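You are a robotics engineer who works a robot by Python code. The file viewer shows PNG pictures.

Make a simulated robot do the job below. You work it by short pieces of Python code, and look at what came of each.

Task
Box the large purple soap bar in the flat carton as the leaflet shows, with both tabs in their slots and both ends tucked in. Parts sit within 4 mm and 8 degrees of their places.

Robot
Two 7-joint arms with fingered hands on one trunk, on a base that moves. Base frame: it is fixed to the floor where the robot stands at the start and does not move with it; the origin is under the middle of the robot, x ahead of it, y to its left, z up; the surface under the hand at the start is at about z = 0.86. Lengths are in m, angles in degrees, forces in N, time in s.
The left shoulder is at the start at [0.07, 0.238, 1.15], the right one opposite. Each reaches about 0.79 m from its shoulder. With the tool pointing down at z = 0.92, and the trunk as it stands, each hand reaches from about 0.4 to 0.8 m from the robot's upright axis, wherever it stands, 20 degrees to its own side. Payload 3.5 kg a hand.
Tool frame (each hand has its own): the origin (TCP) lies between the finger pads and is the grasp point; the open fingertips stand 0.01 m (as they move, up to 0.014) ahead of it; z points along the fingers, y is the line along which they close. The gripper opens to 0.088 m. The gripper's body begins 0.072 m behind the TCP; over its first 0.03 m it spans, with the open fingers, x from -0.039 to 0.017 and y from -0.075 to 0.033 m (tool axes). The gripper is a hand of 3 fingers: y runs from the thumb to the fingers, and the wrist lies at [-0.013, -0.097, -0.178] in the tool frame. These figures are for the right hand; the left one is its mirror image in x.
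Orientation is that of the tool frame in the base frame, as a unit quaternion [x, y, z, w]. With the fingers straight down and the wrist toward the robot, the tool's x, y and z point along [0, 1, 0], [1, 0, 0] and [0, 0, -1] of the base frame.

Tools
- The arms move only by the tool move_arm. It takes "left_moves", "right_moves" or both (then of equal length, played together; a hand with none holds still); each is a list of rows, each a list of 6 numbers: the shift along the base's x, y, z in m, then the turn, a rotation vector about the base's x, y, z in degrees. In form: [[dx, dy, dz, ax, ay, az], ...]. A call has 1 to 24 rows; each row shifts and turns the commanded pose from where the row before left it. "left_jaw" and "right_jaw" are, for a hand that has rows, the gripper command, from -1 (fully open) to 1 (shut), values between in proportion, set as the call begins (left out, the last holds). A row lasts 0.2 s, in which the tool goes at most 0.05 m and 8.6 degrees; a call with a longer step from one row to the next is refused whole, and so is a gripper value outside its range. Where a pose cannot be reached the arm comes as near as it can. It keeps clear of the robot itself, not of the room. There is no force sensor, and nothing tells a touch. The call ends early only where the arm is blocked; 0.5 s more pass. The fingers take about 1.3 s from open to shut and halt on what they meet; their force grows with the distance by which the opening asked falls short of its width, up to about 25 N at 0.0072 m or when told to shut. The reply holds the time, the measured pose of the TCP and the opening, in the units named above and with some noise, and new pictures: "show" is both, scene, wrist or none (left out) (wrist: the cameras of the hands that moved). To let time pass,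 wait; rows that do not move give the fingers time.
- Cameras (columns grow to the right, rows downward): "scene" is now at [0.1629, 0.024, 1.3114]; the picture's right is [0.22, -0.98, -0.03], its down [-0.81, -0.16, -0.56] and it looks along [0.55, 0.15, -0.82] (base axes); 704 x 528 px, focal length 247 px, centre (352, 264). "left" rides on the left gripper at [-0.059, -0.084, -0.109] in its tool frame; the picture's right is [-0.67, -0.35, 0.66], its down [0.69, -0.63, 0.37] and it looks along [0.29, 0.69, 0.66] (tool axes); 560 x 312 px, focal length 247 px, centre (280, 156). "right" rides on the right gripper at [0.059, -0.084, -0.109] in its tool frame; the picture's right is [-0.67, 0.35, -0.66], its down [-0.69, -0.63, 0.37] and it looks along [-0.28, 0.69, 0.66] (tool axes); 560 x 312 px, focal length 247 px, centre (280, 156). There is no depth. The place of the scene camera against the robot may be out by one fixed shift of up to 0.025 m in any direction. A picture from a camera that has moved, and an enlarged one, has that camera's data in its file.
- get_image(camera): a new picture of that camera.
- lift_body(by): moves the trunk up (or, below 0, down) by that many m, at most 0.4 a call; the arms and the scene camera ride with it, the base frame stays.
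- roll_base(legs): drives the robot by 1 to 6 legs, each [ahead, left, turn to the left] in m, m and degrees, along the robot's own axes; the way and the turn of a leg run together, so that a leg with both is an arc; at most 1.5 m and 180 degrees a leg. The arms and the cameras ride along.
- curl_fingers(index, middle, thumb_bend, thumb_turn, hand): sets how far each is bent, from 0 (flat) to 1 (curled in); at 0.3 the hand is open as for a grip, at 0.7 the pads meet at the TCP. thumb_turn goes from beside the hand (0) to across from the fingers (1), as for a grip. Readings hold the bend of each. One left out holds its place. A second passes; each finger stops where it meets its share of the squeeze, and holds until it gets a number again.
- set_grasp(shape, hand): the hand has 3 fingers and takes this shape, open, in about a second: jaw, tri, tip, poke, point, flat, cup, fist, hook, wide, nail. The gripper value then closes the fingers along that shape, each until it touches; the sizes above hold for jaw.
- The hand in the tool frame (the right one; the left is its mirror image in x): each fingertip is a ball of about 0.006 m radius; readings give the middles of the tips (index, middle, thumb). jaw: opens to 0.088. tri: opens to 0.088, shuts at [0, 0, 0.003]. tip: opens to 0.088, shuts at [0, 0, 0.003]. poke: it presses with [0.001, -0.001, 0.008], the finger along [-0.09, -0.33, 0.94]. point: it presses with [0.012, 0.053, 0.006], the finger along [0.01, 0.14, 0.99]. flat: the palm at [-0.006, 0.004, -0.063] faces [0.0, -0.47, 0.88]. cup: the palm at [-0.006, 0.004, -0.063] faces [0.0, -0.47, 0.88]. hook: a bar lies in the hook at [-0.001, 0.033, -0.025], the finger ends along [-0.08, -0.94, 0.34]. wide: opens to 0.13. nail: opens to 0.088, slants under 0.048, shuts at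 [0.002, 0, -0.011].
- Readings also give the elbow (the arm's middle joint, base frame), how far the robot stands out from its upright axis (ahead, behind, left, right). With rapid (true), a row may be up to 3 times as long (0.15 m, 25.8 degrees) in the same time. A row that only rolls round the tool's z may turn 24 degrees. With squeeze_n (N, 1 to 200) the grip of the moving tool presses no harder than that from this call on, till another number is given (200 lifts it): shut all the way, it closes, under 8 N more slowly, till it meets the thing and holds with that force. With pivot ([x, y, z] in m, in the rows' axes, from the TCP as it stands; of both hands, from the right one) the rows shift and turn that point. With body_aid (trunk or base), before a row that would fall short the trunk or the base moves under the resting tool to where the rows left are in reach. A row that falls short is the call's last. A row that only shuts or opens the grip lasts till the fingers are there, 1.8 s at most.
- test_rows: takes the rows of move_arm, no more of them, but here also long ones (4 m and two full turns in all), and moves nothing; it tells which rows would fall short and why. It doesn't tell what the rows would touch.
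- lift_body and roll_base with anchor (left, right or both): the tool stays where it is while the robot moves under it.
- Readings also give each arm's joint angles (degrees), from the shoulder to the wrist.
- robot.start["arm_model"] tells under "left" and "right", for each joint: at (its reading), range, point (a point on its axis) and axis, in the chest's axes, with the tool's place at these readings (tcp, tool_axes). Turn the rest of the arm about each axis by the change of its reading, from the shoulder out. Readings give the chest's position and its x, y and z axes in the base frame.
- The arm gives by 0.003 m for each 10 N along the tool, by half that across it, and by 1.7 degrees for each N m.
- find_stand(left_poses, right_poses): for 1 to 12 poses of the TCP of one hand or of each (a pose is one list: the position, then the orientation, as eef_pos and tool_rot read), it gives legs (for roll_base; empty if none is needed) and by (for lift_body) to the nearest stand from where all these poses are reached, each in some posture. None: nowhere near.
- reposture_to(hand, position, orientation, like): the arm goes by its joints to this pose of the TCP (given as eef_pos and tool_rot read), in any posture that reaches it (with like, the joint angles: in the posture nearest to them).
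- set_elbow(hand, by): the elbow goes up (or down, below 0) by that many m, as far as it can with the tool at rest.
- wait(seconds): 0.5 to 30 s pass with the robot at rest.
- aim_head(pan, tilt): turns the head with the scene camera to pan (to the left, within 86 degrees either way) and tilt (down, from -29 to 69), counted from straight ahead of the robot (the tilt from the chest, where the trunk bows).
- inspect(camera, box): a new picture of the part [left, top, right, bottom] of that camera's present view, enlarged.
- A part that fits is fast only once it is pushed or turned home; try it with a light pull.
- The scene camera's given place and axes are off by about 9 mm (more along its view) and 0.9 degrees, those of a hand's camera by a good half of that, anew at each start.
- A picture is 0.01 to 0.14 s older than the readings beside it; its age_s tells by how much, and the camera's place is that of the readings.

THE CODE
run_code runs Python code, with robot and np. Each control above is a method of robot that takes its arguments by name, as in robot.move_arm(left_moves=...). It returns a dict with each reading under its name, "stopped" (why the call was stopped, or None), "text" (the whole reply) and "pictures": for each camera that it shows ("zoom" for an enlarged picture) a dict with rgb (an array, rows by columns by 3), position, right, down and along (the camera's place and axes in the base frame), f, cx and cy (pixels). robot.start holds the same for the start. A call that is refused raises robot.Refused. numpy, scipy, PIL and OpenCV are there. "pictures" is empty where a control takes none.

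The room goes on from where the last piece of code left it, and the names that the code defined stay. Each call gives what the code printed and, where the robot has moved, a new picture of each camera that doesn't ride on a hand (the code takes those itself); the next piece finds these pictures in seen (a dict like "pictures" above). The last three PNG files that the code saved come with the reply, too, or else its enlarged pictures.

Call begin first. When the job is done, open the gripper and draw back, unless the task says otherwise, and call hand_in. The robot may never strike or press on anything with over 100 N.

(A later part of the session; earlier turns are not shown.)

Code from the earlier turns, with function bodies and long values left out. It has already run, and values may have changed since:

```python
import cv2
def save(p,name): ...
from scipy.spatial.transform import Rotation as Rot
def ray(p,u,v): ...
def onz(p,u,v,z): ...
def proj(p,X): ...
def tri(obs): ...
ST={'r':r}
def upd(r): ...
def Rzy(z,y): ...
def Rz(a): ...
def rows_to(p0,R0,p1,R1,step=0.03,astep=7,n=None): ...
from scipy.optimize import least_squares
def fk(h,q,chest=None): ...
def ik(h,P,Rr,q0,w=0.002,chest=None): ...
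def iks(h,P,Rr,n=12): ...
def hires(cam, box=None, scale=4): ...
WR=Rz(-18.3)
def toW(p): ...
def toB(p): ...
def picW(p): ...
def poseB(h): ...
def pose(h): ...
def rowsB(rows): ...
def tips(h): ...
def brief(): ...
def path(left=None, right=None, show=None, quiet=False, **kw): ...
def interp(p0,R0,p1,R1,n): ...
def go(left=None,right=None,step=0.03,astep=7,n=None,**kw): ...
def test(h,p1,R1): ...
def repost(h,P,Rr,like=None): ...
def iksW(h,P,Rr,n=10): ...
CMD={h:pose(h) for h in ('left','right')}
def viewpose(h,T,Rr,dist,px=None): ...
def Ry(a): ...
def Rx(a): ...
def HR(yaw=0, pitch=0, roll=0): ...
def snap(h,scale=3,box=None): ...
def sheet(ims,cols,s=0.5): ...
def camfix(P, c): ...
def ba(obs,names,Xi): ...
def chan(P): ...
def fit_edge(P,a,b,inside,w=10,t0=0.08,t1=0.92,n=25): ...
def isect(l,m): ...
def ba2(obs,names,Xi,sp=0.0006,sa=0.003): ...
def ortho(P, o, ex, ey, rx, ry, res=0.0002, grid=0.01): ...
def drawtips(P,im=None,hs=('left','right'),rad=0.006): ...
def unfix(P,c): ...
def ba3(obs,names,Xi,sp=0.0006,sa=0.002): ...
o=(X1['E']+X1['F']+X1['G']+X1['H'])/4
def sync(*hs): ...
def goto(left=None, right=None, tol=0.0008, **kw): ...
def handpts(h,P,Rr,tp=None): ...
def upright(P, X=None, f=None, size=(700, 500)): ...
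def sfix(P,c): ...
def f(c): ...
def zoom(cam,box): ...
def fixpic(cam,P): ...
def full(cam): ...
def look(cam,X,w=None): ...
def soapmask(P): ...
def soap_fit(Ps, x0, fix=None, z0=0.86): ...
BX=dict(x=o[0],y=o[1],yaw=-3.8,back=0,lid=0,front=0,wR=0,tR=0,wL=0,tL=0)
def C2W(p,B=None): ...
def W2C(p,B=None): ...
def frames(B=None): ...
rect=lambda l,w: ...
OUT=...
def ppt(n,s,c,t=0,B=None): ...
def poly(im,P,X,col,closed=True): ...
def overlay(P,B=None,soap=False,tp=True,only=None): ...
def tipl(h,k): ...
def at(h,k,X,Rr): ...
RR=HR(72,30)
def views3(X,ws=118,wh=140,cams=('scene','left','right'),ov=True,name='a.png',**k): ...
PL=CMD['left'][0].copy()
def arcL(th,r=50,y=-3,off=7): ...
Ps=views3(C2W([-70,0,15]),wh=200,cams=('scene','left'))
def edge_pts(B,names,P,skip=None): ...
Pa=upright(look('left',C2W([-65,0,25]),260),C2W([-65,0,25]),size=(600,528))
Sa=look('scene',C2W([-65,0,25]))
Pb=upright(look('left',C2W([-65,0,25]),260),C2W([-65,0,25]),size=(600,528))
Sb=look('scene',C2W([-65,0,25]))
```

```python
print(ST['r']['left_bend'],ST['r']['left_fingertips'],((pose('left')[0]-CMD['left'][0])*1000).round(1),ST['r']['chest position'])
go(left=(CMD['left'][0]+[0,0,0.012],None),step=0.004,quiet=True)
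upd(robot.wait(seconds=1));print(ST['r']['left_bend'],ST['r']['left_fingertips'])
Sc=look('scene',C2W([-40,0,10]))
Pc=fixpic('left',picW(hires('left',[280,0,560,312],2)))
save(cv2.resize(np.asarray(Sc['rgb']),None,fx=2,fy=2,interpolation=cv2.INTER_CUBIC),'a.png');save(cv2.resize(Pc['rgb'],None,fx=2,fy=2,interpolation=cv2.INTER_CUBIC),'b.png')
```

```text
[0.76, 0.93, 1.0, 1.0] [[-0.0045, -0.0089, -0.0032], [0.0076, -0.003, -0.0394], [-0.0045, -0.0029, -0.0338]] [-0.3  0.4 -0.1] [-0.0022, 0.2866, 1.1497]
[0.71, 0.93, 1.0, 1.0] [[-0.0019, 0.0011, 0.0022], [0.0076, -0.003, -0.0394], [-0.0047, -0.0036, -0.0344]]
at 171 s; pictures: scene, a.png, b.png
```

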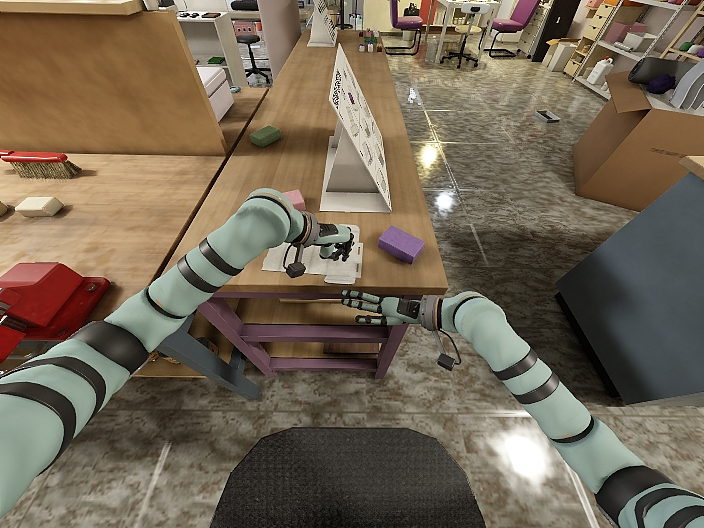

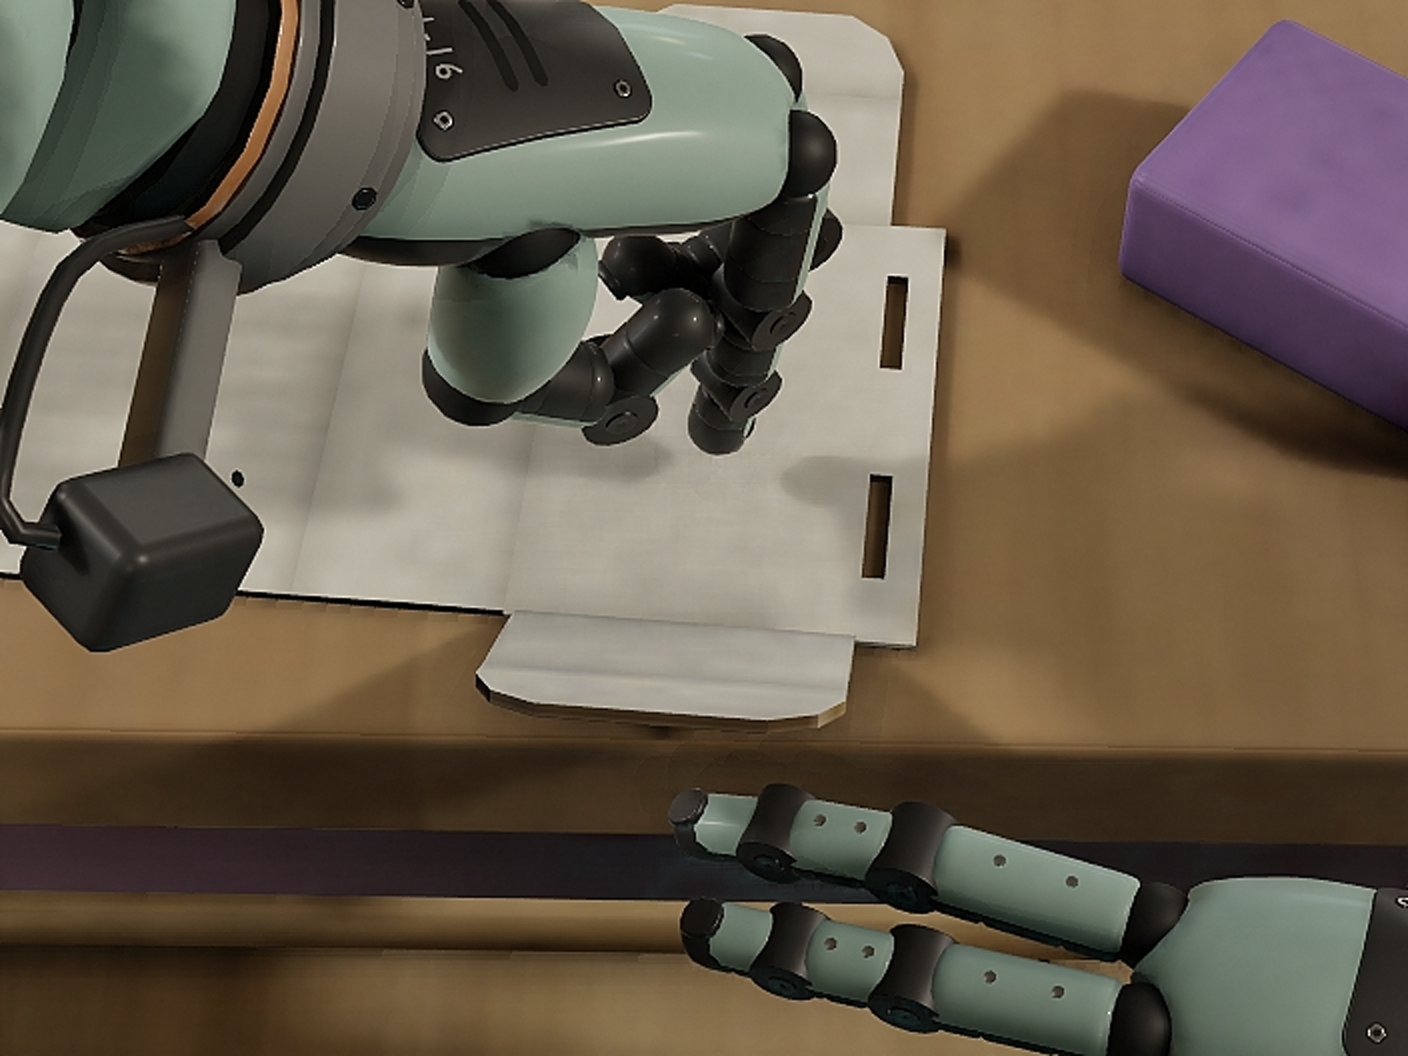

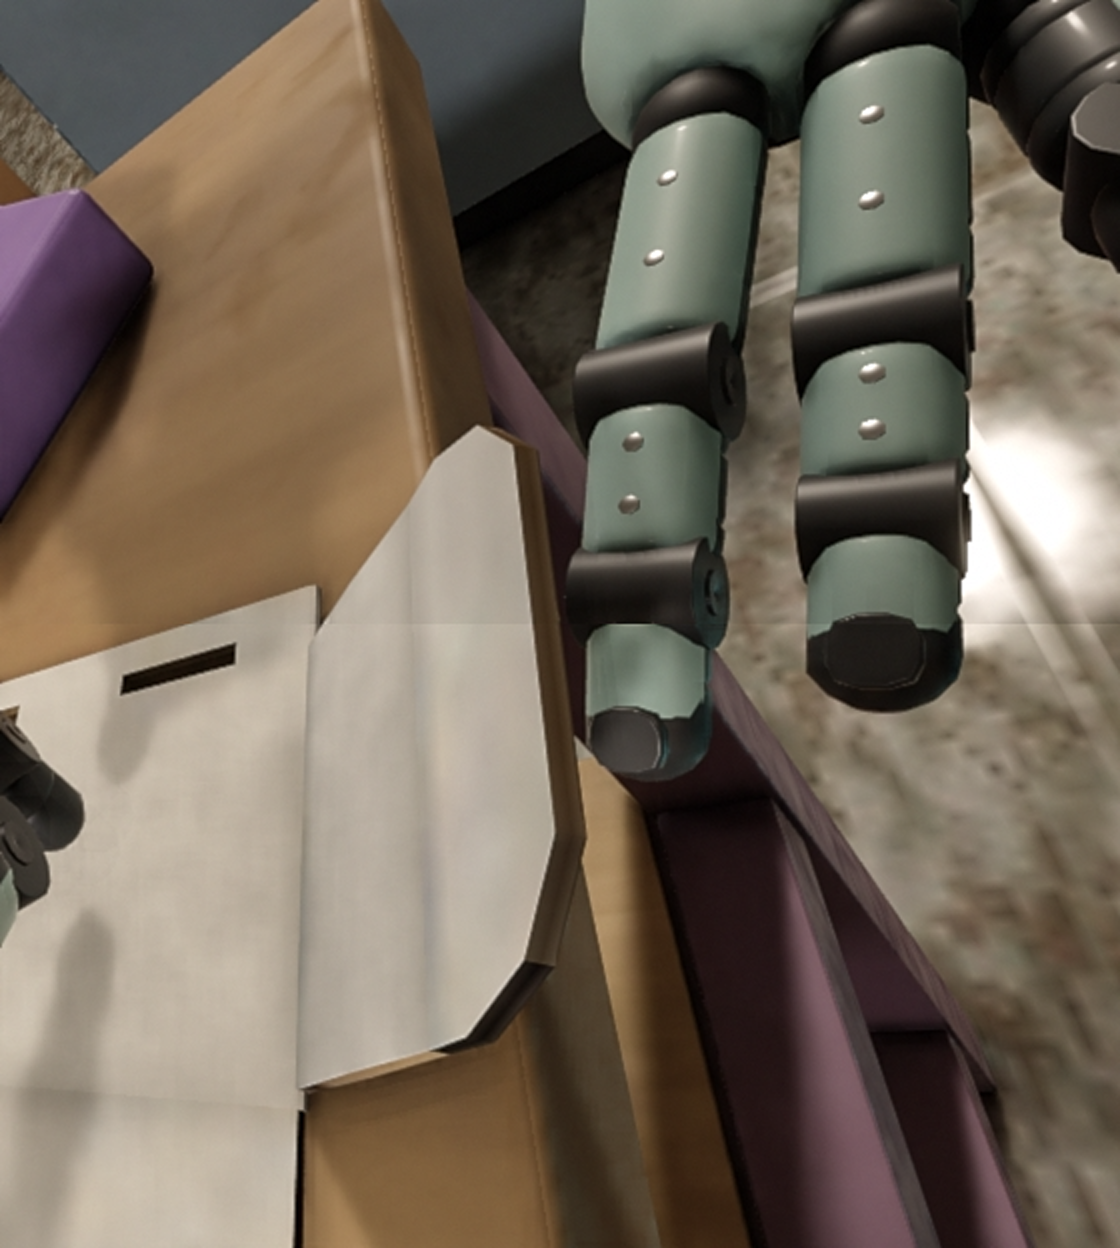

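```python
def fitB(obs,free,B0=None,camfree=True,prior=None,verbose=True):
    # obs: list of (picture, scale, [(panel,s,c,t,u,v)])
    B0=dict(B0 or BX);sc=np.array([0.001 if k in('x','y') else 1. for k in free]);nc=len(obs)
    def mk(x): return dict(B0,**{k:B0[k]+x[i]*sc[i] for i,k in enumerate(free)})
    def f(x):
        B=mk(x);res=[]
        for j,(P,s,pl) in enumerate(obs):
            d=x[len(free)+3*j:len(free)+3*j+3];Q=dict(P,position=P['position']+d/1000)
            for n,a,c,t,u,v in pl: res+=list((proj(Q,ppt(n,a,c,t,B))-((np.array([u,v])+.5)/s-.5))/1.0)
            res+=list(d/(1.2 if 'tool' in P else 0.25))
        return np.r_[res,x[:len(free)]/60]
    s=least_squares(f,np.zeros(len(free)+3*nc),loss='soft_l1',f_scale=1.5);B=mk(s.x)
    if verbose: print({k:round(float(v),4 if k in 'xy' else 1) for k,v in B.items()},'cam',s.x[len(free):].round(1),'rms',np.sqrt(np.mean(s.fun**2)).round(2),'max',np.abs(s.fun).max().round(1))
    return B
BX=fitB([(Sc,2,[('base',-42,50.7,1,945,228),('base',-42,-50.7,1,916,645),('base',33,-50.7,1,505,612),('base',-35.2,-13,1,892,476),('base',-31.2,-37,1,862,577),('base',-35.2,37,1,908,277),('tL',24,19,1,528,702),('tL',24,-19,1,776,719),('tL',18,27,1,492,690),('tL',18,-27,1,817,714),('tL',8.5,31,1,477,674)]),
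 (Pc,2,[('base',-42,-50.7,1,316,586),('base',-35.2,-37,1,235,644),('base',-31.2,-13,1,121,694),('tL',24,19,1,555,833),('tL',24,-19,1,515,447),('tL',18,27,1,527,962),('tL',18,-27,1,477,425),('tL',8.5,31,1,467,1037),('tL',8.5,-31,1,434,460),('wL',0,31,1,301,1088)])],['x','y','yaw','wL','tL'],dict(BX,wL=40))
print(W2C(ppt('tL',24,0,0)))
Bq=fitB([(Pa,1,[('tL',24,19,-1,937-704,187),('tL',18,27,-1,891-704,232),('tL',8.5,31,-1,873-704,275)]),(Sa,1,[('tL',24,19,-1,296,222),('tL',18,27,-1,272,226),('tL',24,-19,-1,415,230)])],['wL','tL'],dict(BX,x=o[0],y=o[1],yaw=-3.8,wL=70))
```

```text
{'x': 0.0187, 'y': -0.0037, 'yaw': -3.9, 'back': 0.0, 'lid': 0.0, 'front': 0.0, 'wR': 0.0, 'tR': 0.0, 'wL': 41.9, 'tL': -0.7} cam [ 0.   0.   0.  -0.3 -1.2 -1.5] rms 0.96 max 4.5
[-95.2      0.      40.4953]
{'x': 0.0227, 'y': -0.0076, 'yaw': -3.8, 'back': 0.0, 'lid': 0.0, 'front': 0.0, 'wR': 0.0, 'tR': 0.0, 'wL': 72.6, 'tL': -0.2} cam [-0.2  1.  -0.7  0.4  0.6  0.2] rms 1.81 max 4.6
at 171 s; pictures: none, as the robot has not moved
```

```python
goto(right=at('right',1,[-0.13,-0.13,0.90],RR),left=(CMD['left'][0]+[0,0,0.05],None),tol=0.004)
upd(robot.set_grasp(shape='jaw',hand='left'))
go(left=(None,None),n=2,left_jaw=-0.2,quiet=True);upd(robot.wait(seconds=1));print(ST['r']['left_fingertips'],ST['r']['left_bend'])
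def level(h,Rr):
    # tilt the hand so that its three fingertips lie in a level plane
    t=np.array(ST['r'][h+'_fingertips']);v=Rr.apply(t[:2].mean(0)-t[2]);hv=np.array([v[0],v[1],0])
    ax=np.cross(v,hv);n=np.linalg.norm(ax)
    return Rr if n<1e-9 else Rot.from_rotvec(ax/n*np.arcsin(n/np.linalg.norm(v)/np.linalg.norm(hv)))*Rr
RL=level('left',HR(-4))
def mid3(h): t=np.array(ST['r'][h+'_fingertips']);return (t[:2].mean(0)+t[2])/2
M3=mid3('left')
tl=(C2W([0,0,7.7+6])-RL.apply(M3),RL);print(handpts('left',*tl));print(test('left',*tl))
goto(left=(tl[0]+[0,0,0.04],RL),tol=0.003);goto(left=tl);print([W2C(t).round(1) for t in tips('left')]);brief()
```

```text
left err mm [ 1.4 -3.4 -1.5]
right err mm [-0.4 -3.3  1.6]
[[-0.0041, 0.0316, 0.0032], [0.0089, 0.0317, 0.0025], [-0.0003, -0.033, 0.0032]] [0.46, 0.46, 0.46, 0.99]
{'idx': array([ 0.051, -0.011,  0.874]), 'mid': array([0.052, 0.002, 0.874]), 'thb': array([-0.014, -0.003,  0.874]), 'cam': array([-0.068, -0.058,  0.986]), 'wrist': array([-0.076,  0.015,  1.055]), 'b1': array([-0.052,  0.039,  0.967]), 'b2': array([-0.056, -0.017,  0.967])}
every row is in reach
left fingertips at the last pose, as now bent (base frame): [[0.505, 0.132, 0.873], [0.511, 0.145, 0.874], [0.447, 0.161, 0.875]]
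left err mm [-1.6  2.2  1.3]
[array([33. , -4.8, 14.4]), array([33.1,  8.2, 15. ]), array([-31.6,  -1.2,  14.4])]
left [ 0.0201 -0.0046  0.8778] z [-0. -0. -1.] y [ 1.   -0.06 -0.  ] w 0.0538 q [52, 18, -42, 102, 55, -117, 94]
right [-0.1602 -0.1958  0.8426] z [ 0.15  0.48 -0.87] y [0.27 0.82 0.5 ] w 0.0 q [-5, 47, -7, 125, 113, -61, -43]
t 180.6 stopped None
at 181 s; pictures: scene
```

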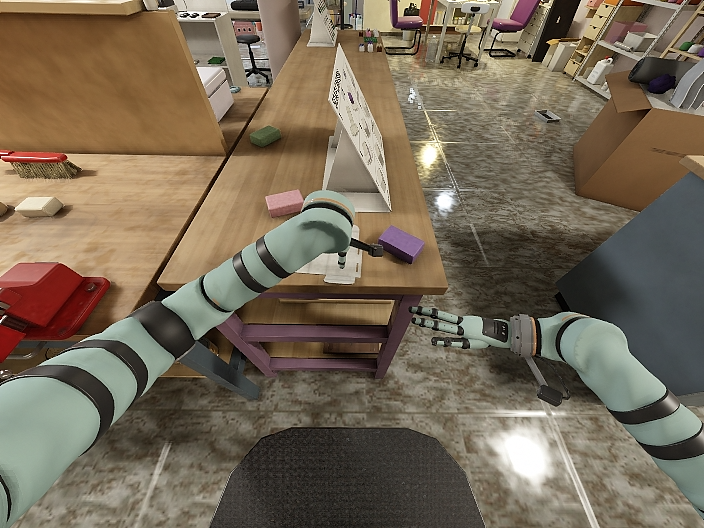

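```python
def zlag(h): return ((pose(h)[0]-CMD[h][0])*1000).round(1)
def tipsC(h): return np.round([W2C(t) for t in tips(h)],1).tolist()
def press(h,dz,steps=2):
    p=CMD[h][0].copy()
    for i in range(1,steps+1):
        go(**{h:(p+[0,0,-dz*i/steps],None)},step=0.003,quiet=True);print(h,'lag',zlag(h),tipsC(h))
sync('left')
zt=min(W2C(t)[2] for t in tips('left'))
press('left',(zt-7.7+2.5)/1000,3)
go(left=(CMD['left'][0]+[-0.05,0.03,0],None),step=0.005);print(zlag('left'),ST['r']['left_fingertips'])
go(left=(CMD['left'][0]+[0,0,0.012],None),step=0.004)
goto(left=([-0.1,0.22,0.98],HR(-30)),tol=0.01) if False else None
go(left=(CMD['left'][0]+[0,0,0.07],None))
goto(left=([-0.06,0.25,0.98],HR(-30)),tol=0.01)
BX.update(x=BX['x']-0.05,y=BX['y']+0.03)
Sc=look('scene',C2W([0,55,0]),140);save(overlay(Sc),'a.png')
```

```text
left lag [-0.2  0.3 -0.7] [[32.8, -4.6, 10.6], [32.9, 8.4, 11.2], [-31.8, -1.0, 10.6]]
left lag [-0.2  0.6  2.2] [[32.8, -4.2, 10.5], [32.9, 8.8, 11.1], [-31.8, -0.6, 10.5]]
left lag [0.  0.9 5. ] [[33.2, -5.5, 10.7], [33.1, 8.9, 11.1], [-31.6, -0.2, 10.0]]
left err mm [0.  0.3 2.8] deg 0.6
[0.  0.3 2.8] [[-0.0055, 0.0318, 0.0029], [0.0089, 0.0317, 0.0025], [-0.0001, -0.0336, 0.0022]]
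left err mm [-0.8  1.7  1.6] deg 0.0
left err mm [-1.1  0.6  0.3]
at 190 s; pictures: scene, a.png
```

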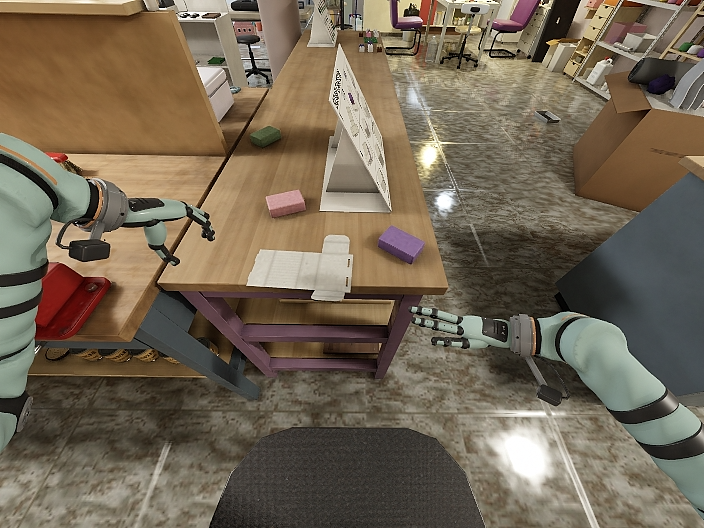

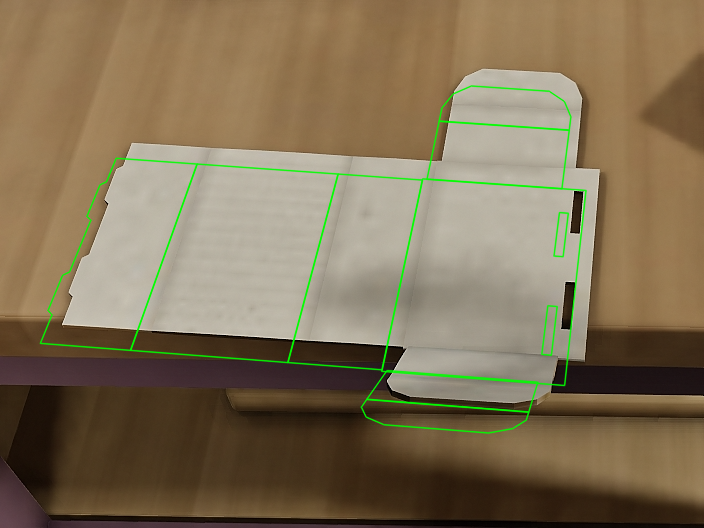

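```python
BX=fitB([(Sc,1,[('front',38,-50,1,62,324),('front',38,50,1,131,143),('base',-42,-50.7,1,584,360),('base',-42,50.7,1,599,170)])],['x','y','yaw'])
goto(right=([-0.12,-0.16,0.97],HR(75,10)),tol=0.01)
upd(robot.set_grasp(shape='jaw',hand='right'));upd(robot.set_grasp(shape='flat',hand='left'))
go(right=(None,None),n=2,right_jaw=-0.6,quiet=True);upd(robot.wait(seconds=1));print(ST['r']['right_fingertips'],ST['r']['right_bend'])
RR=level('right',HR(86));M3=mid3('right')
tr=(C2W([15,16,7.7+8])-RR.apply(M3),RR);print(handpts('right',*tr))
goto(right=(tr[0]+[0,0,0.05],RR),tol=0.003);goto(right=tr);print(tipsC('right'))
RL=HR(-35,30);tl=at('left',1,[-0.10,0.17,0.91],RL);print(handpts('left',*tl));print(test('left',*tl))
print(ik('left',toB(tl[0]+[0.03,-0.02,-0.06]),WR*RL,ST['r']['left_joint angles']))
```

```text
{'x': -0.0199, 'y': 0.0198, 'yaw': -3.1, 'back': 0.0, 'lid': 0.0, 'front': 0.0, 'wR': 0.0, 'tR': 0.0, 'wL': 41.9, 'tL': -0.7} cam [-0.   0.  -0.1] rms 0.66 max 1.5
right err mm [ 2.7  1.7 -0.7]
[[0.0048, 0.0408, 0.0038], [-0.0093, 0.0415, 0.0032], [-0.0001, -0.0422, 0.0029]] [0.38, 0.38, 0.38, 0.98]
{'idx': array([-0.007,  0.077,  0.876]), 'mid': array([0.007, 0.076, 0.876]), 'thb': array([-0.008, -0.007,  0.876]), 'cam': array([-0.07 , -0.045,  0.987]), 'wrist': array([ 0.001, -0.063,  1.056]), 'b1': array([ 0.028, -0.043,  0.969]), 'b2': array([-0.027, -0.039,  0.969])}
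right err mm [-2.2  0.3 -0.7]
[[9.6, 57.8, 14.7], [23.7, 58.3, 15.3], [13.1, -25.3, 15.2]]
{'idx': array([-0.117,  0.159,  0.912]), 'mid': array([-0.1 ,  0.17,  0.91]), 'thb': array([-0.162,  0.161,  0.913]), 'cam': array([-0.299,  0.226,  0.907]), 'wrist': array([-0.295,  0.312,  0.96 ]), 'b1': array([-0.229,  0.297,  0.895]), 'b2': array([-0.261,  0.251,  0.895])}
every row is in reach
left fingertips at the last pose, as now bent (base frame): [[0.399, 0.348, 0.912], [0.419, 0.353, 0.909], [0.357, 0.365, 0.912]]
(array([-14.9867,  -1.43  ,  12.1482, 126.1979,  78.5367, -73.0508, -37.6774]), np.float64(1.4568661957978998e-05), np.float64(0.008137712004647378), array([0.0158, 0.5307, 0.8573]))
at 200 s; pictures: scene
```

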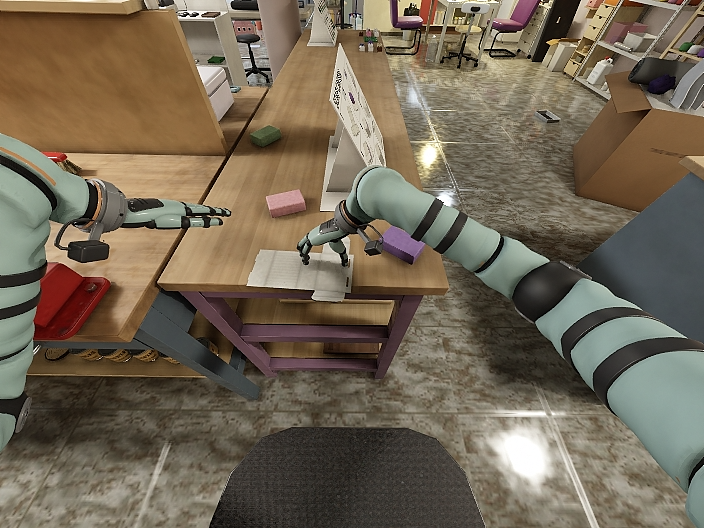

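```python
S=full('scene');print(onz(S,130,341,0.86),onz(S,130,341,0.90),onz(S,159,284,0.86),onz(S,0,335,0.86))
RL=HR(-25,30);tl=at('left',1,[-0.11,0.15,0.90],RL);print(handpts('left',*tl));print(test('left',*tl))
goto(left=(tl[0]+[0,0,0.07],RL),tol=0.005);goto(left=(tl[0]+[0,0,0.01],RL),tol=0.003)
sync('right');zt=min(W2C(t)[2] for t in tips('right'));press('right',(zt-7.7+1.0)/1000,4)
brief()
Ps=views3(C2W([15,20,8]),wh=140,cams=('scene','left'))
```

```text
[-0.1801  0.3771  0.86  ] [-0.1939  0.3413  0.9   ] [-0.0585  0.3836  0.86  ] [-0.1734  0.6174  0.86  ]
{'idx': array([-0.125,  0.136,  0.902]), 'mid': array([-0.11,  0.15,  0.9 ]), 'thb': array([-0.17 ,  0.131,  0.903]), 'cam': array([-0.316,  0.171,  0.897]), 'wrist': array([-0.327,  0.256,  0.95 ]), 'b1': array([-0.259,  0.253,  0.885]), 'b2': array([-0.282,  0.202,  0.885])}
left hand would fall short: row 2, 3, 4 (row 2: joint 4 at its end (1 is at the shoulder); short by 0.008 m and 1.0 degrees; another posture of the arm reaches the last pose; with body_aid the robot looks for a place from which the rows are in reach)
left fingertips at the last pose, as now bent (base frame): [[0.384, 0.329, 0.902], [0.403, 0.337, 0.899], [0.34, 0.338, 0.902]]
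FAR OFF
left err mm [68.8 46.  38.5]
FAR OFF
left err mm [69.2 46.1 98.3]
right lag [-1.5  1.8 -1.2] [[8.1, 59.4, 11.7], [22.2, 59.8, 12.3], [11.6, -23.7, 12.2]]
right lag [-1.3  1.5 -0.3] [[8.2, 59.0, 10.5], [22.4, 59.5, 11.1], [11.7, -24.1, 11.0]]
right lag [-1.7  1.1 -0.6] [[7.9, 58.6, 8.1], [22.0, 59.1, 8.7], [11.4, -24.4, 8.6]]
right lag [-0.2  0.3  0.6] [[9.5, 57.9, 7.5], [23.1, 59.1, 9.3], [13.0, -25.2, 7.6]]
left [-0.1066  0.2169  0.9529] z [ 0.19 -0.1  -0.98] y [ 0.86 -0.46  0.21] w 0.0002 q [10, 40, 9, 144, 84, -104, 42]
right [-0.0055  0.036   0.8711] z [ 0.    0.01 -1.  ] y [0.07 1.   0.01] w 0.0713 q [63, 23, -48, 85, 95, -81, -3]
t 204.6 stopped None
at 205 s; pictures: scene, a.png
```

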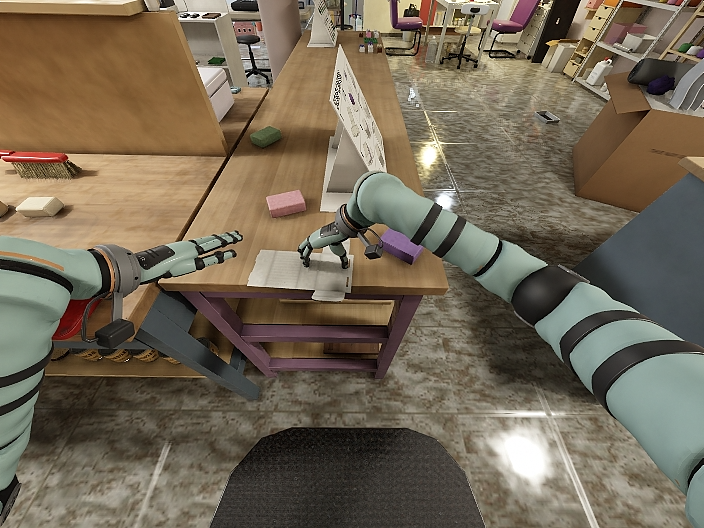

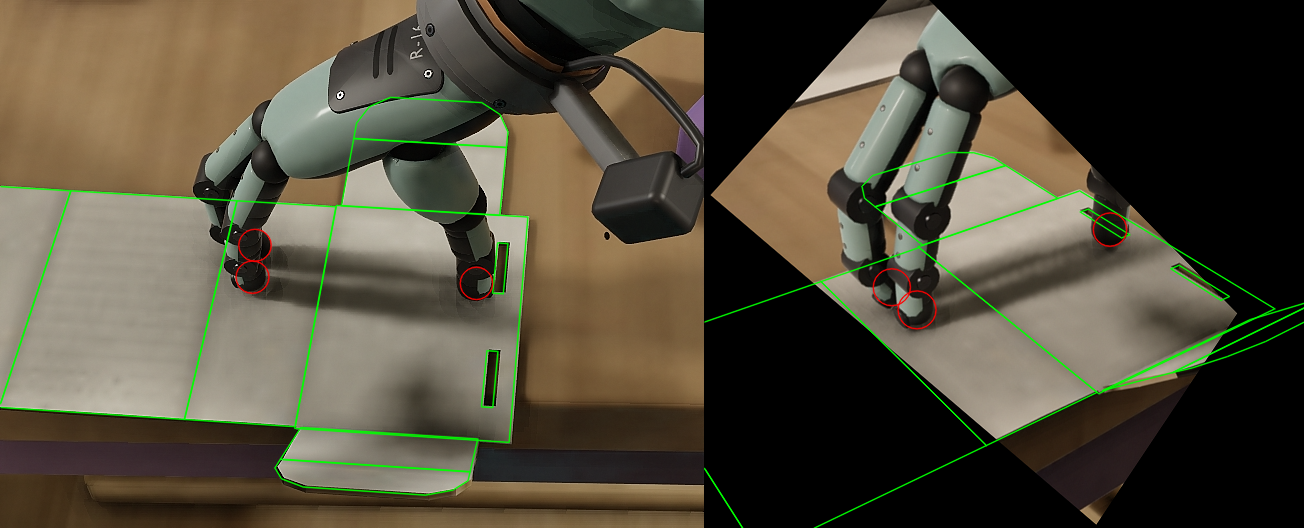

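```python
go(right=(CMD['right'][0]+[0,0,0.03],None),step=0.006)
r=upd(robot.roll_base(legs=[[-0.08,0,0]]));sync();brief();print(r['robot x, y, heading'],r['chest position'])
def must(h,p,Rr):
    t=test(h,p,Rr)
    if 'every row is in reach' not in t: raise RuntimeError(h+': '+t)
_goto=goto
def goto(left=None,right=None,check=True,**k):
    if check:
        for h,t in(('left',left),('right',right)):
            if t is not None and t[0] is not None: sync(h) if t[1] is not None else None; must(h,t[0],t[1] if t[1] is not None else CMD[h][1])
    return _goto(left=left,right=right,**k)
goto(right=(tr[0]+[0,0,0.02],RR),tol=0.003)
goto(left=(tl[0]+[0,0,0.03],RL),tol=0.003);brief()
Ps=views3(C2W([15,50,8]),ws=140,wh=200,cams=('scene','left'))
```

```text
right err mm [ 1.3  1.2 -1.7] deg 0.2
left [-0.1857  0.2151  0.9532] z [ 0.19 -0.1  -0.98] y [ 0.86 -0.46  0.21] w 0.0002 q [10, 40, 9, 144, 84, -104, 42]
right [-0.0847  0.0348  0.8998] z [-0.    0.01 -1.  ] y [0.07 1.   0.01] w 0.0713 q [66, 24, -48, 86, 98, -83, 0]
t 207.7 stopped None
[-0.0884, 0.3148, -17.7] [-0.0776, 0.312, 1.1492]
right err mm [0.4 1.9 1. ]
left [-0.1752  0.1718  0.8744] z [ 0.45 -0.21 -0.87] y [ 0.79 -0.37  0.5 ] w 0.0002 q [-8, 34, -8, 139, 40, -54, 20]
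right [-0.0031  0.0357  0.8994] z [-0.    0.01 -1.  ] y [0.07 1.   0.01] w 0.0713 q [74, 16, -44, 58, 103, -84, -18]
t 210.3 stopped None
at 210 s; pictures: scene, a.png
```

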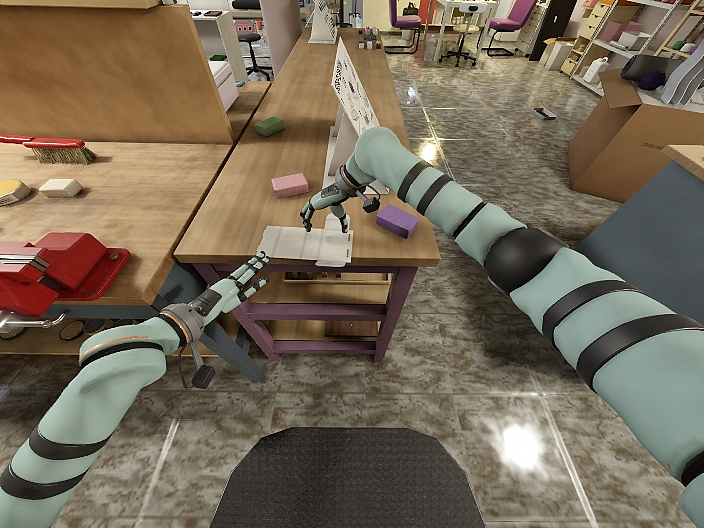

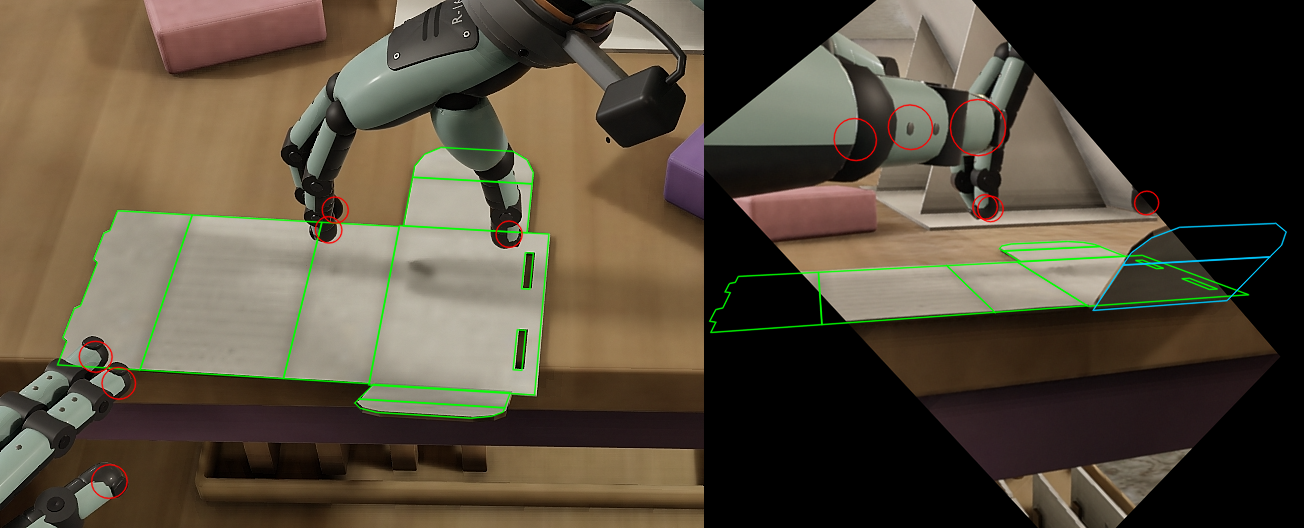

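```python
goto(right=(tr[0]+[0.005,0,-0.002],RR))
sync('right');zt=min(W2C(t)[2] for t in tips('right'));press('right',(zt-7.7+2.0)/1000,3)
go(right=(CMD['right'][0]+[-0.022,0,0],None),step=0.003);print(zlag('right'),ST['r']['right_fingertips'])
Ps=views3(C2W([-10,50,8]),ws=140,wh=200,cams=('scene','left'),B=dict(BX,x=BX['x']-0.022))
```

```text
right err mm [-0.9 -1.   1.5]
right lag [-0.  -0.9  0.5] [[14.0, 55.7, 12.4], [27.4, 55.0, 12.1], [17.4, -27.3, 12.9]]
right lag [ 0.3 -1.1 -0.1] [[14.3, 55.5, 8.8], [27.8, 54.8, 8.5], [17.7, -27.5, 9.3]]
right lag [ 0.7 -1.5  1. ] [[14.8, 55.2, 7.3], [28.7, 55.5, 7.9], [18.1, -27.9, 7.1]]
right err mm [ 2.  -0.1  0.8] deg 0.8
[ 2.  -0.1  0.8] [[0.0048, 0.0408, 0.0038], [-0.0086, 0.0422, 0.0034], [-0.0004, -0.0422, 0.0019]]
at 215 s; pictures: scene, a.png
```

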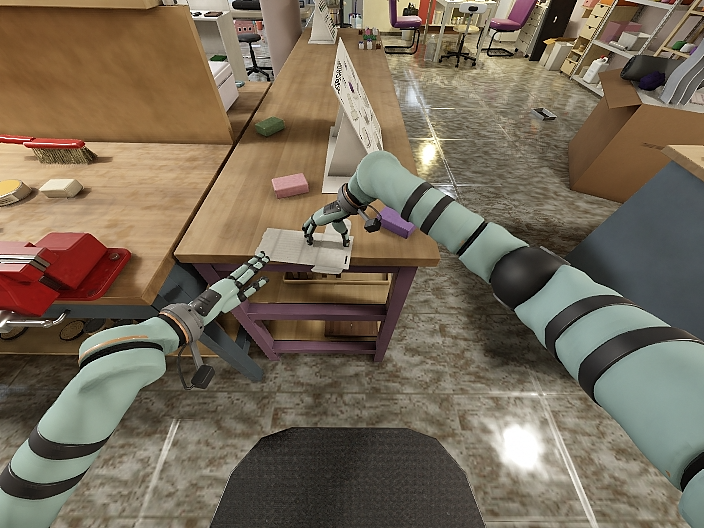

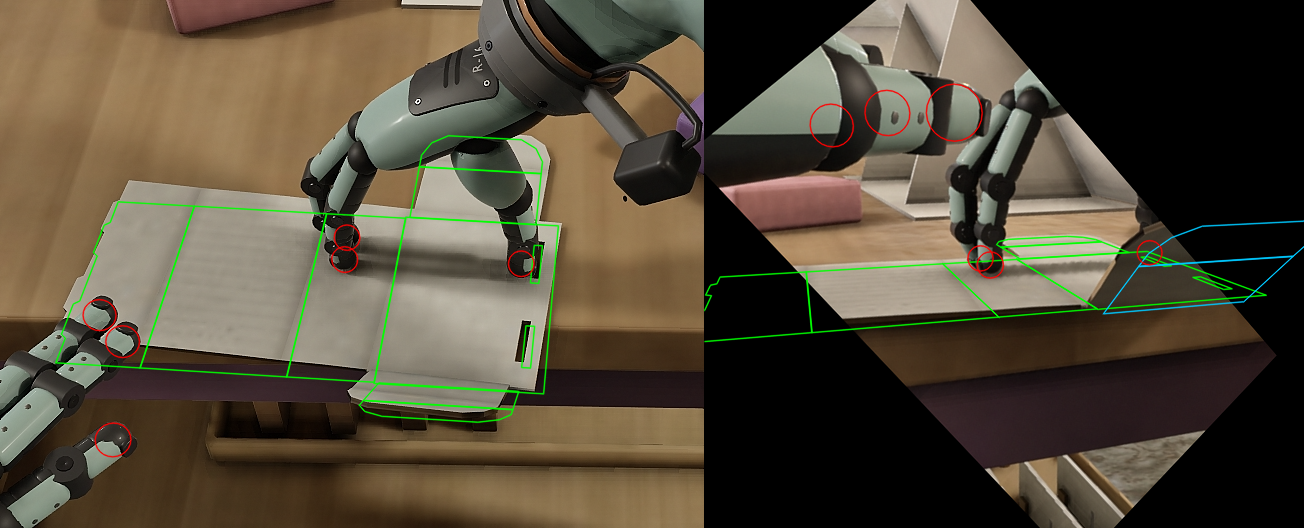

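```python
BX=fitB([(Ps['scene'],1,[('front',38,50,1,129,181),('base',-42,-50.7,1,536,389),('base',-42,50.7,1,561,224),('base',-31.2,-37,1,516,361)])],['x','y','yaw'])
print(tipsC('right'),ppt('lid',55,-50,1))
def turn_about(h,X,dR,dp=(0,0,0),n=6):
    p,Rr=CMD[h];X=np.array(X);rv=dR.as_rotvec()
    return [(X+Rot.from_rotvec(rv*i/n).apply(p-X)+np.array(dp)*i/n,Rot.from_rotvec(rv*i/n)*Rr) for i in range(1,n+1)]
th=tips('right')[2]
path(right=turn_about('right',th,Rx(-1.5),(0,0,-0.0007),2),quiet=True);print(zlag('right'),tipsC('right'),ST['r']['right_fingertips'])
path(right=turn_about('right',th,Rz(6),(0,0,0),6),quiet=True);print(zlag('right'),tipsC('right'),ST['r']['right_fingertips'])
Ps=views3(C2W([-10,50,8]),ws=140,wh=200,cams=('scene','left'))
```

```text
{'x': -0.0375, 'y': 0.0204, 'yaw': -6.1, 'back': 0.0, 'lid': 0.0, 'front': 0.0, 'wR': 0.0, 'tR': 0.0, 'wL': 41.9, 'tL': -0.7} cam [ 0. -0. -0.] rms 0.65 max 1.6
[[8.8, 56.4, 7.2], [22.2, 58.2, 7.8], [16.5, -26.4, 7.8]] [-0.0736  0.152   0.8622]
[0.5 1.1 4.1] [[7.1, 57.3, 7.8], [22.6, 58.9, 8.7], [14.9, -25.4, 10.3]] [[0.0048, 0.0408, 0.0038], [-0.0108, 0.0419, 0.0031], [-0.0004, -0.0422, 0.0019]]
[ 2.3 -0.3  4.6] [[0.6, 54.8, 8.5], [14.6, 55.9, 9.8], [16.8, -26.8, 10.6]] [[0.0048, 0.0408, 0.0038], [-0.0092, 0.04, 0.0027], [-0.0004, -0.0422, 0.0019]]
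at 218 s; pictures: scene, a.png
```

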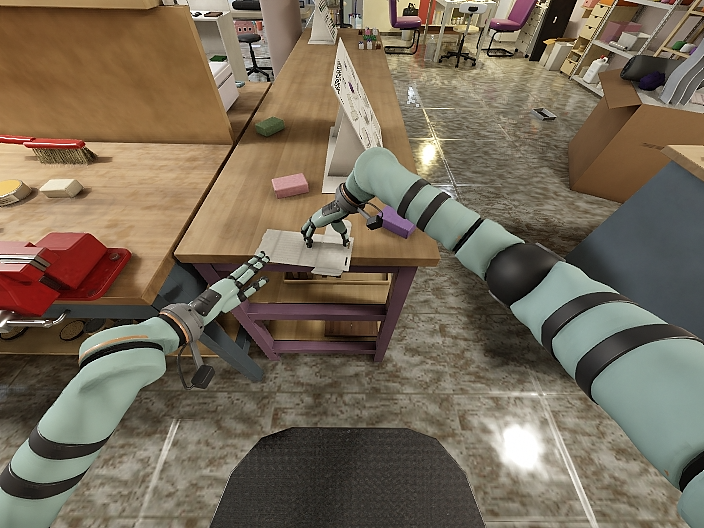

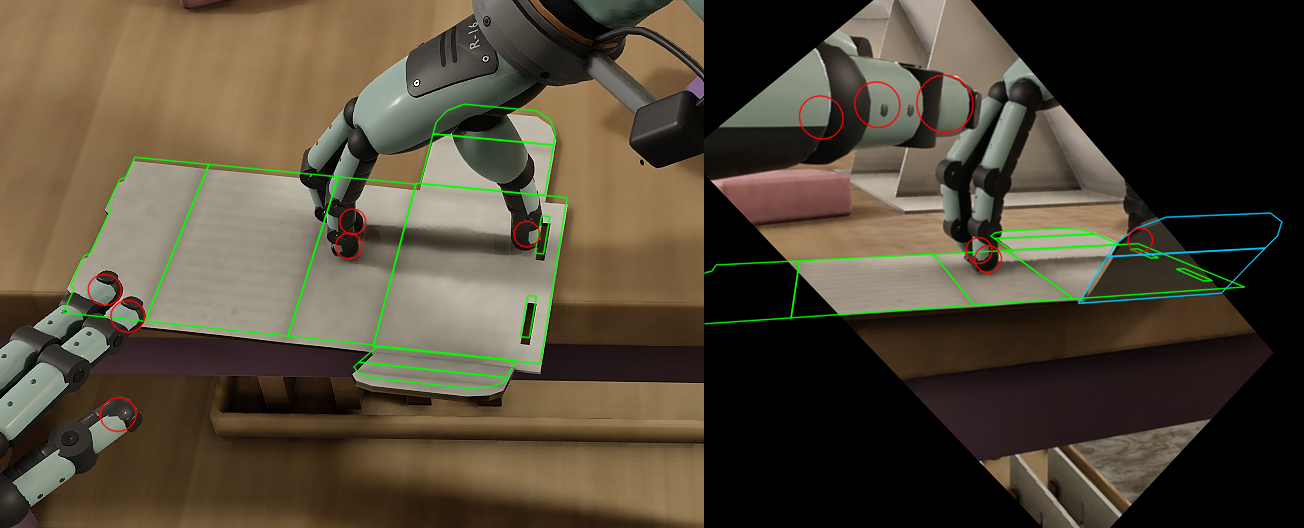

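```python
BX=fitB([(Ps['scene'],1,[('front',38,50,1,132,161),('base',-42,-50.7,1,540,372),('base',-42,50.7,1,567,205),('base',-31.2,-37,1,521,343)])],['x','y','yaw'])
go(right=(CMD['right'][0]+[0,0,0.0015],None),quiet=True);print(zlag('right'),tipsC('right'))
upd(robot.curl_fingers(index=0.0,middle=0.85,hand='left'));upd(robot.wait(seconds=0.5));print(ST['r']['left_fingertips'])
def arcW(n,th,s,c,off,B=None):
    return ppt(n,s,c,-off,dict(B or BX,**{n:th}))
X=arcW('lid',-5,53,-42,8);print(X);t0=at('left',0,X,RL);print(handpts('left',*t0))
for d in ([0,0,0],[-0.03,0,0],[0,-0.02,0.05]): print(ik('left',toB(t0[0]+d),WR*RL,ST['r']['left_joint angles'])[:2])
```

```text
{'x': -0.0418, 'y': 0.0202, 'yaw': -6.3, 'back': 0.0, 'lid': 0.0, 'front': 0.0, 'wR': 0.0, 'tR': 0.0, 'wL': 41.9, 'tL': -0.7} cam [ 0.   0.  -0.1] rms 0.75 max 1.3
[ 2.7 -0.5  3.2] [[5.1, 55.2, 8.4], [19.0, 56.4, 9.7], [21.6, -26.3, 10.9]]
[[-0.0097, 0.0811, -0.0212], [0.0079, -0.0093, -0.0082], [-0.033, 0.0481, -0.0387]]
[-0.07    0.1482  0.8486]
{'idx': array([-0.07 ,  0.148,  0.849]), 'mid': array([-0.128,  0.194,  0.792]), 'thb': array([-0.114,  0.143,  0.847]), 'cam': array([-0.26 ,  0.182,  0.842]), 'wrist': array([-0.271,  0.267,  0.895]), 'b1': array([-0.203,  0.264,  0.83 ]), 'b2': array([-0.227,  0.213,  0.83 ])}
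(array([ -0.7117,  33.5751, -14.4672, 116.1411,  38.7202, -34.0399,   8.4328]), np.float64(4.6687009864596685e-06))
(array([ -6.2122,  33.8192, -14.0134, 120.7296,  36.803 , -33.1777,   8.4615]), np.float64(4.17239605246912e-06))
(array([  1.4521,  30.7712, -12.1267, 124.7198,  38.9996, -47.7201,  15.8764]), np.float64(2.2748861956610766e-06))
at 221 s; pictures: scene
```

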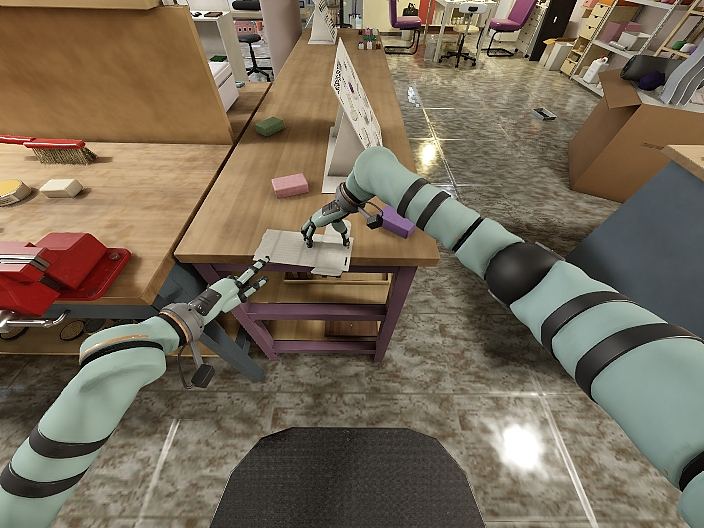

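```python
t0=at('left',0,arcW('lid',-5,53,-41,8),RL)
goto(left=(t0[0]+[-0.035,0,0.03],RL),tol=0.004);goto(left=(t0[0]+[-0.035,0,0.0],RL),tol=0.002);goto(left=t0,step=0.01,tol=0.0015)
print(tipsC('left'));Ps=views3(C2W([-45,110,0]),ws=118,wh=140,cams=('scene','left','right'))
```

```text
left err mm [-1.5  0.3  0.2]
[[-41.1, 123.6, -10.8], [-111.7, 165.8, -55.5], [-85.5, 113.1, -10.3]]
at 226 s; pictures: scene, a.png
```

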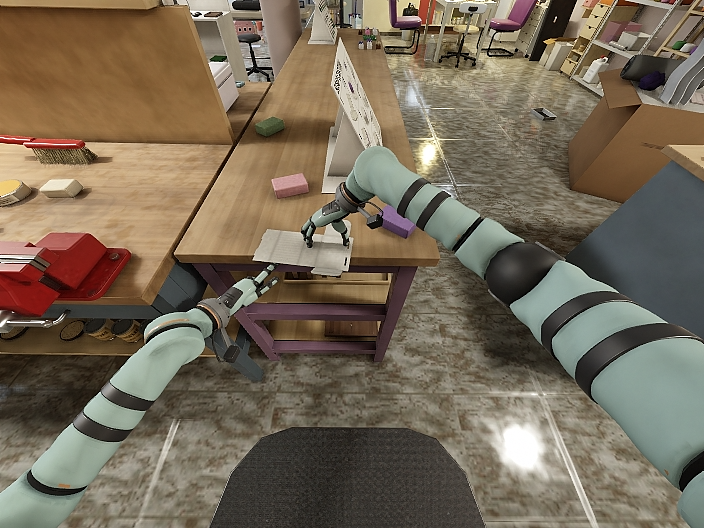

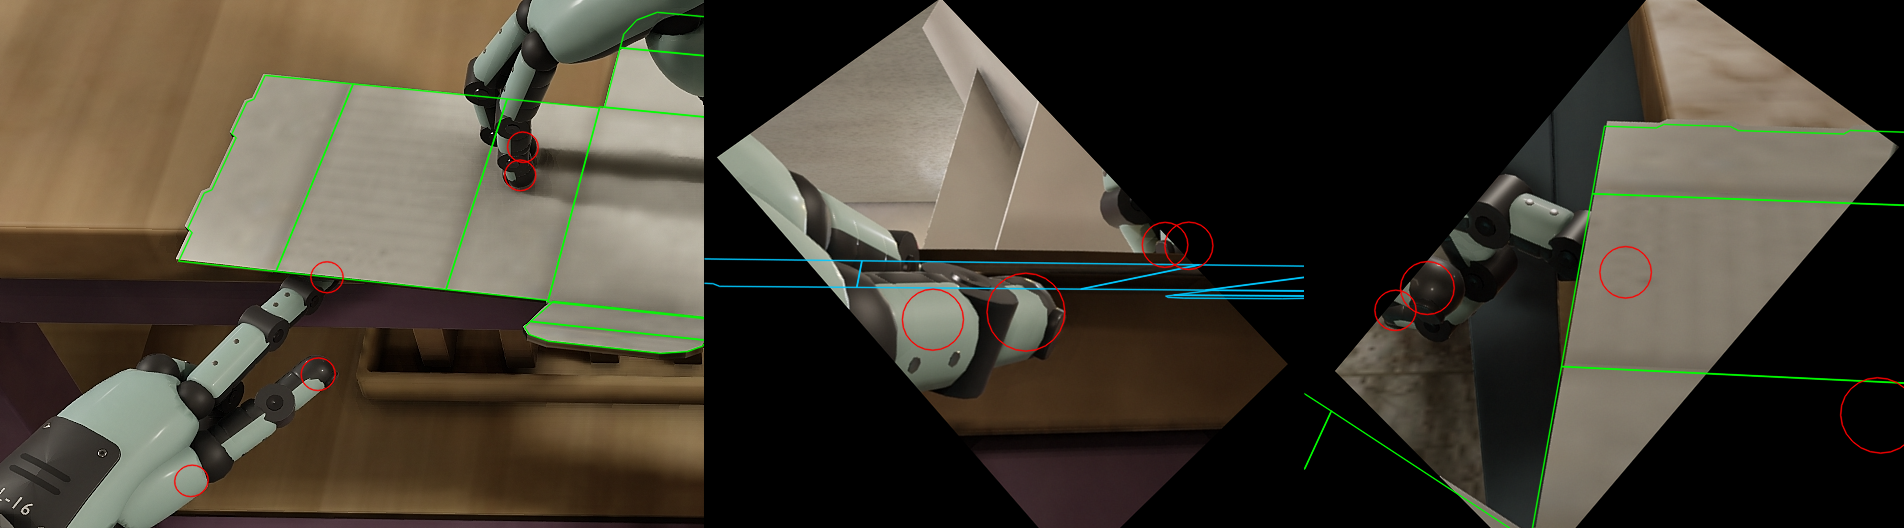

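```python
ths=np.arange(-2,51,4)
path(left=[at('left',0,arcW('lid',t,53,-41+np.clip((t-15)*0.3,0,6),8),RL) for t in ths])
Xv=C2W([0,105,40]);Sa=look('scene',Xv,130);Ta=overlay(Sa,dict(BX,lid=50))
upd(robot.wait(seconds=15))
path(left=[at('left',0,arcW('lid',t,53,-35,8),RL) for t in np.arange(46,15,-4)])
upd(robot.wait(seconds=1))
Sb=look('scene',Xv,130);save(np.hstack([Ta,overlay(Sb,dict(BX,lid=25))]),'a.png')
```

```text
left err mm [2.2 1.3 1.2] deg 0.3
at 247 s; pictures: scene, a.png
```

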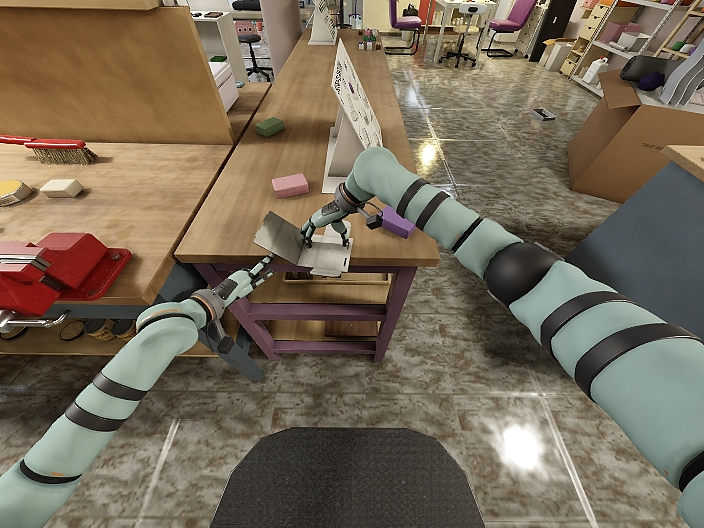

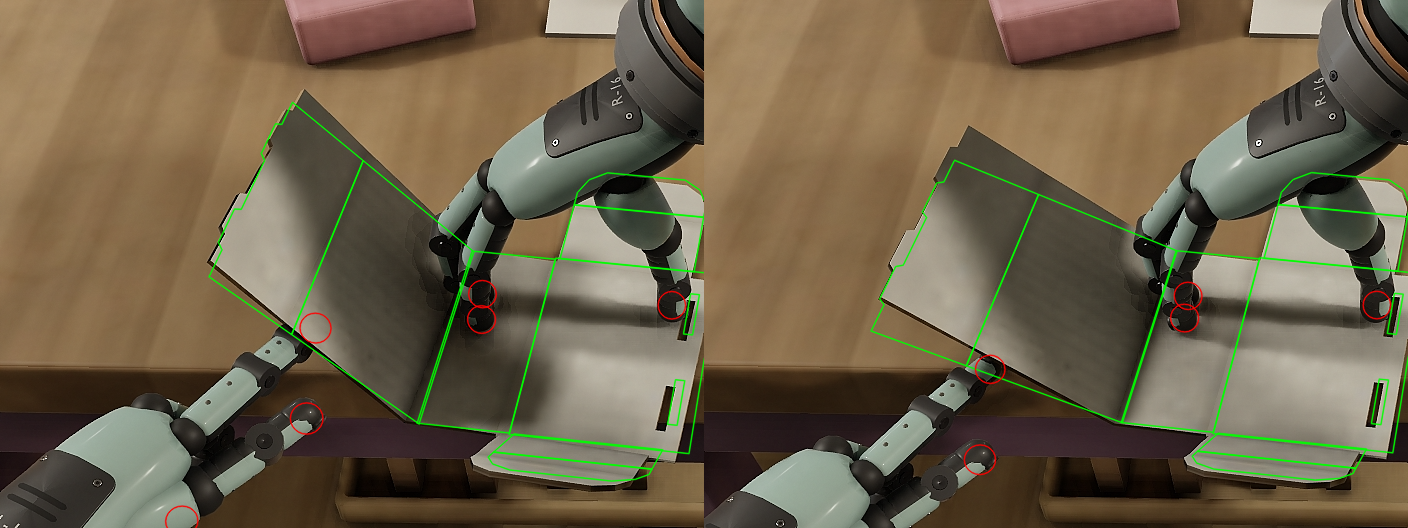

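```python
Ba=fitB([(Sa,1,[('front',38,50,1,304,90),('front',38,-50,1,208,261),('lid',0,-50,1,416,423),('base',-31.2,-37,1,657,429),('base',-35.2,-13,1,675,387)])],['x','y','yaw','lid'],dict(BX,lid=50))
BX=fitB([(Sb,1,[('front',38,50,1,968-704,126),('front',38,-50,1,880-704,298),('lid',0,-50,1,1122-704,422),('base',-31.2,-37,1,1367-704,425),('base',-35.2,-13,1,1384-704,383)])],['x','y','yaw','lid'],dict(BX,lid=35))
print(zlag('right'),tipsC('right'),ST['r']['right_fingertips'])
upd(robot.wait(seconds=15))
Sb2=look('scene',Xv,130);save(overlay(Sb2),'a.png')
```

```text
{'x': -0.0437, 'y': 0.0224, 'yaw': -9.1, 'back': 0.0, 'lid': 52.6, 'front': 0.0, 'wR': 0.0, 'tR': 0.0, 'wL': 41.9, 'tL': -0.7} cam [ 0. -0. -0.] rms 1.93 max 6.7
{'x': -0.0426, 'y': 0.0215, 'yaw': -7.1, 'back': 0.0, 'lid': 37.3, 'front': 0.0, 'wR': 0.0, 'tR': 0.0, 'wL': 41.9, 'tL': -0.7} cam [ 0.  -0.  -0.1] rms 1.13 max 4.1
[1.5 0.3 3.7] [[3.7, 55.2, 9.8], [17.0, 57.0, 9.3], [21.9, -26.5, 11.4]] [[0.0048, 0.0414, 0.0029], [-0.0086, 0.041, 0.0035], [-0.0004, -0.0422, 0.0019]]
at 262 s; pictures: scene, a.png
```

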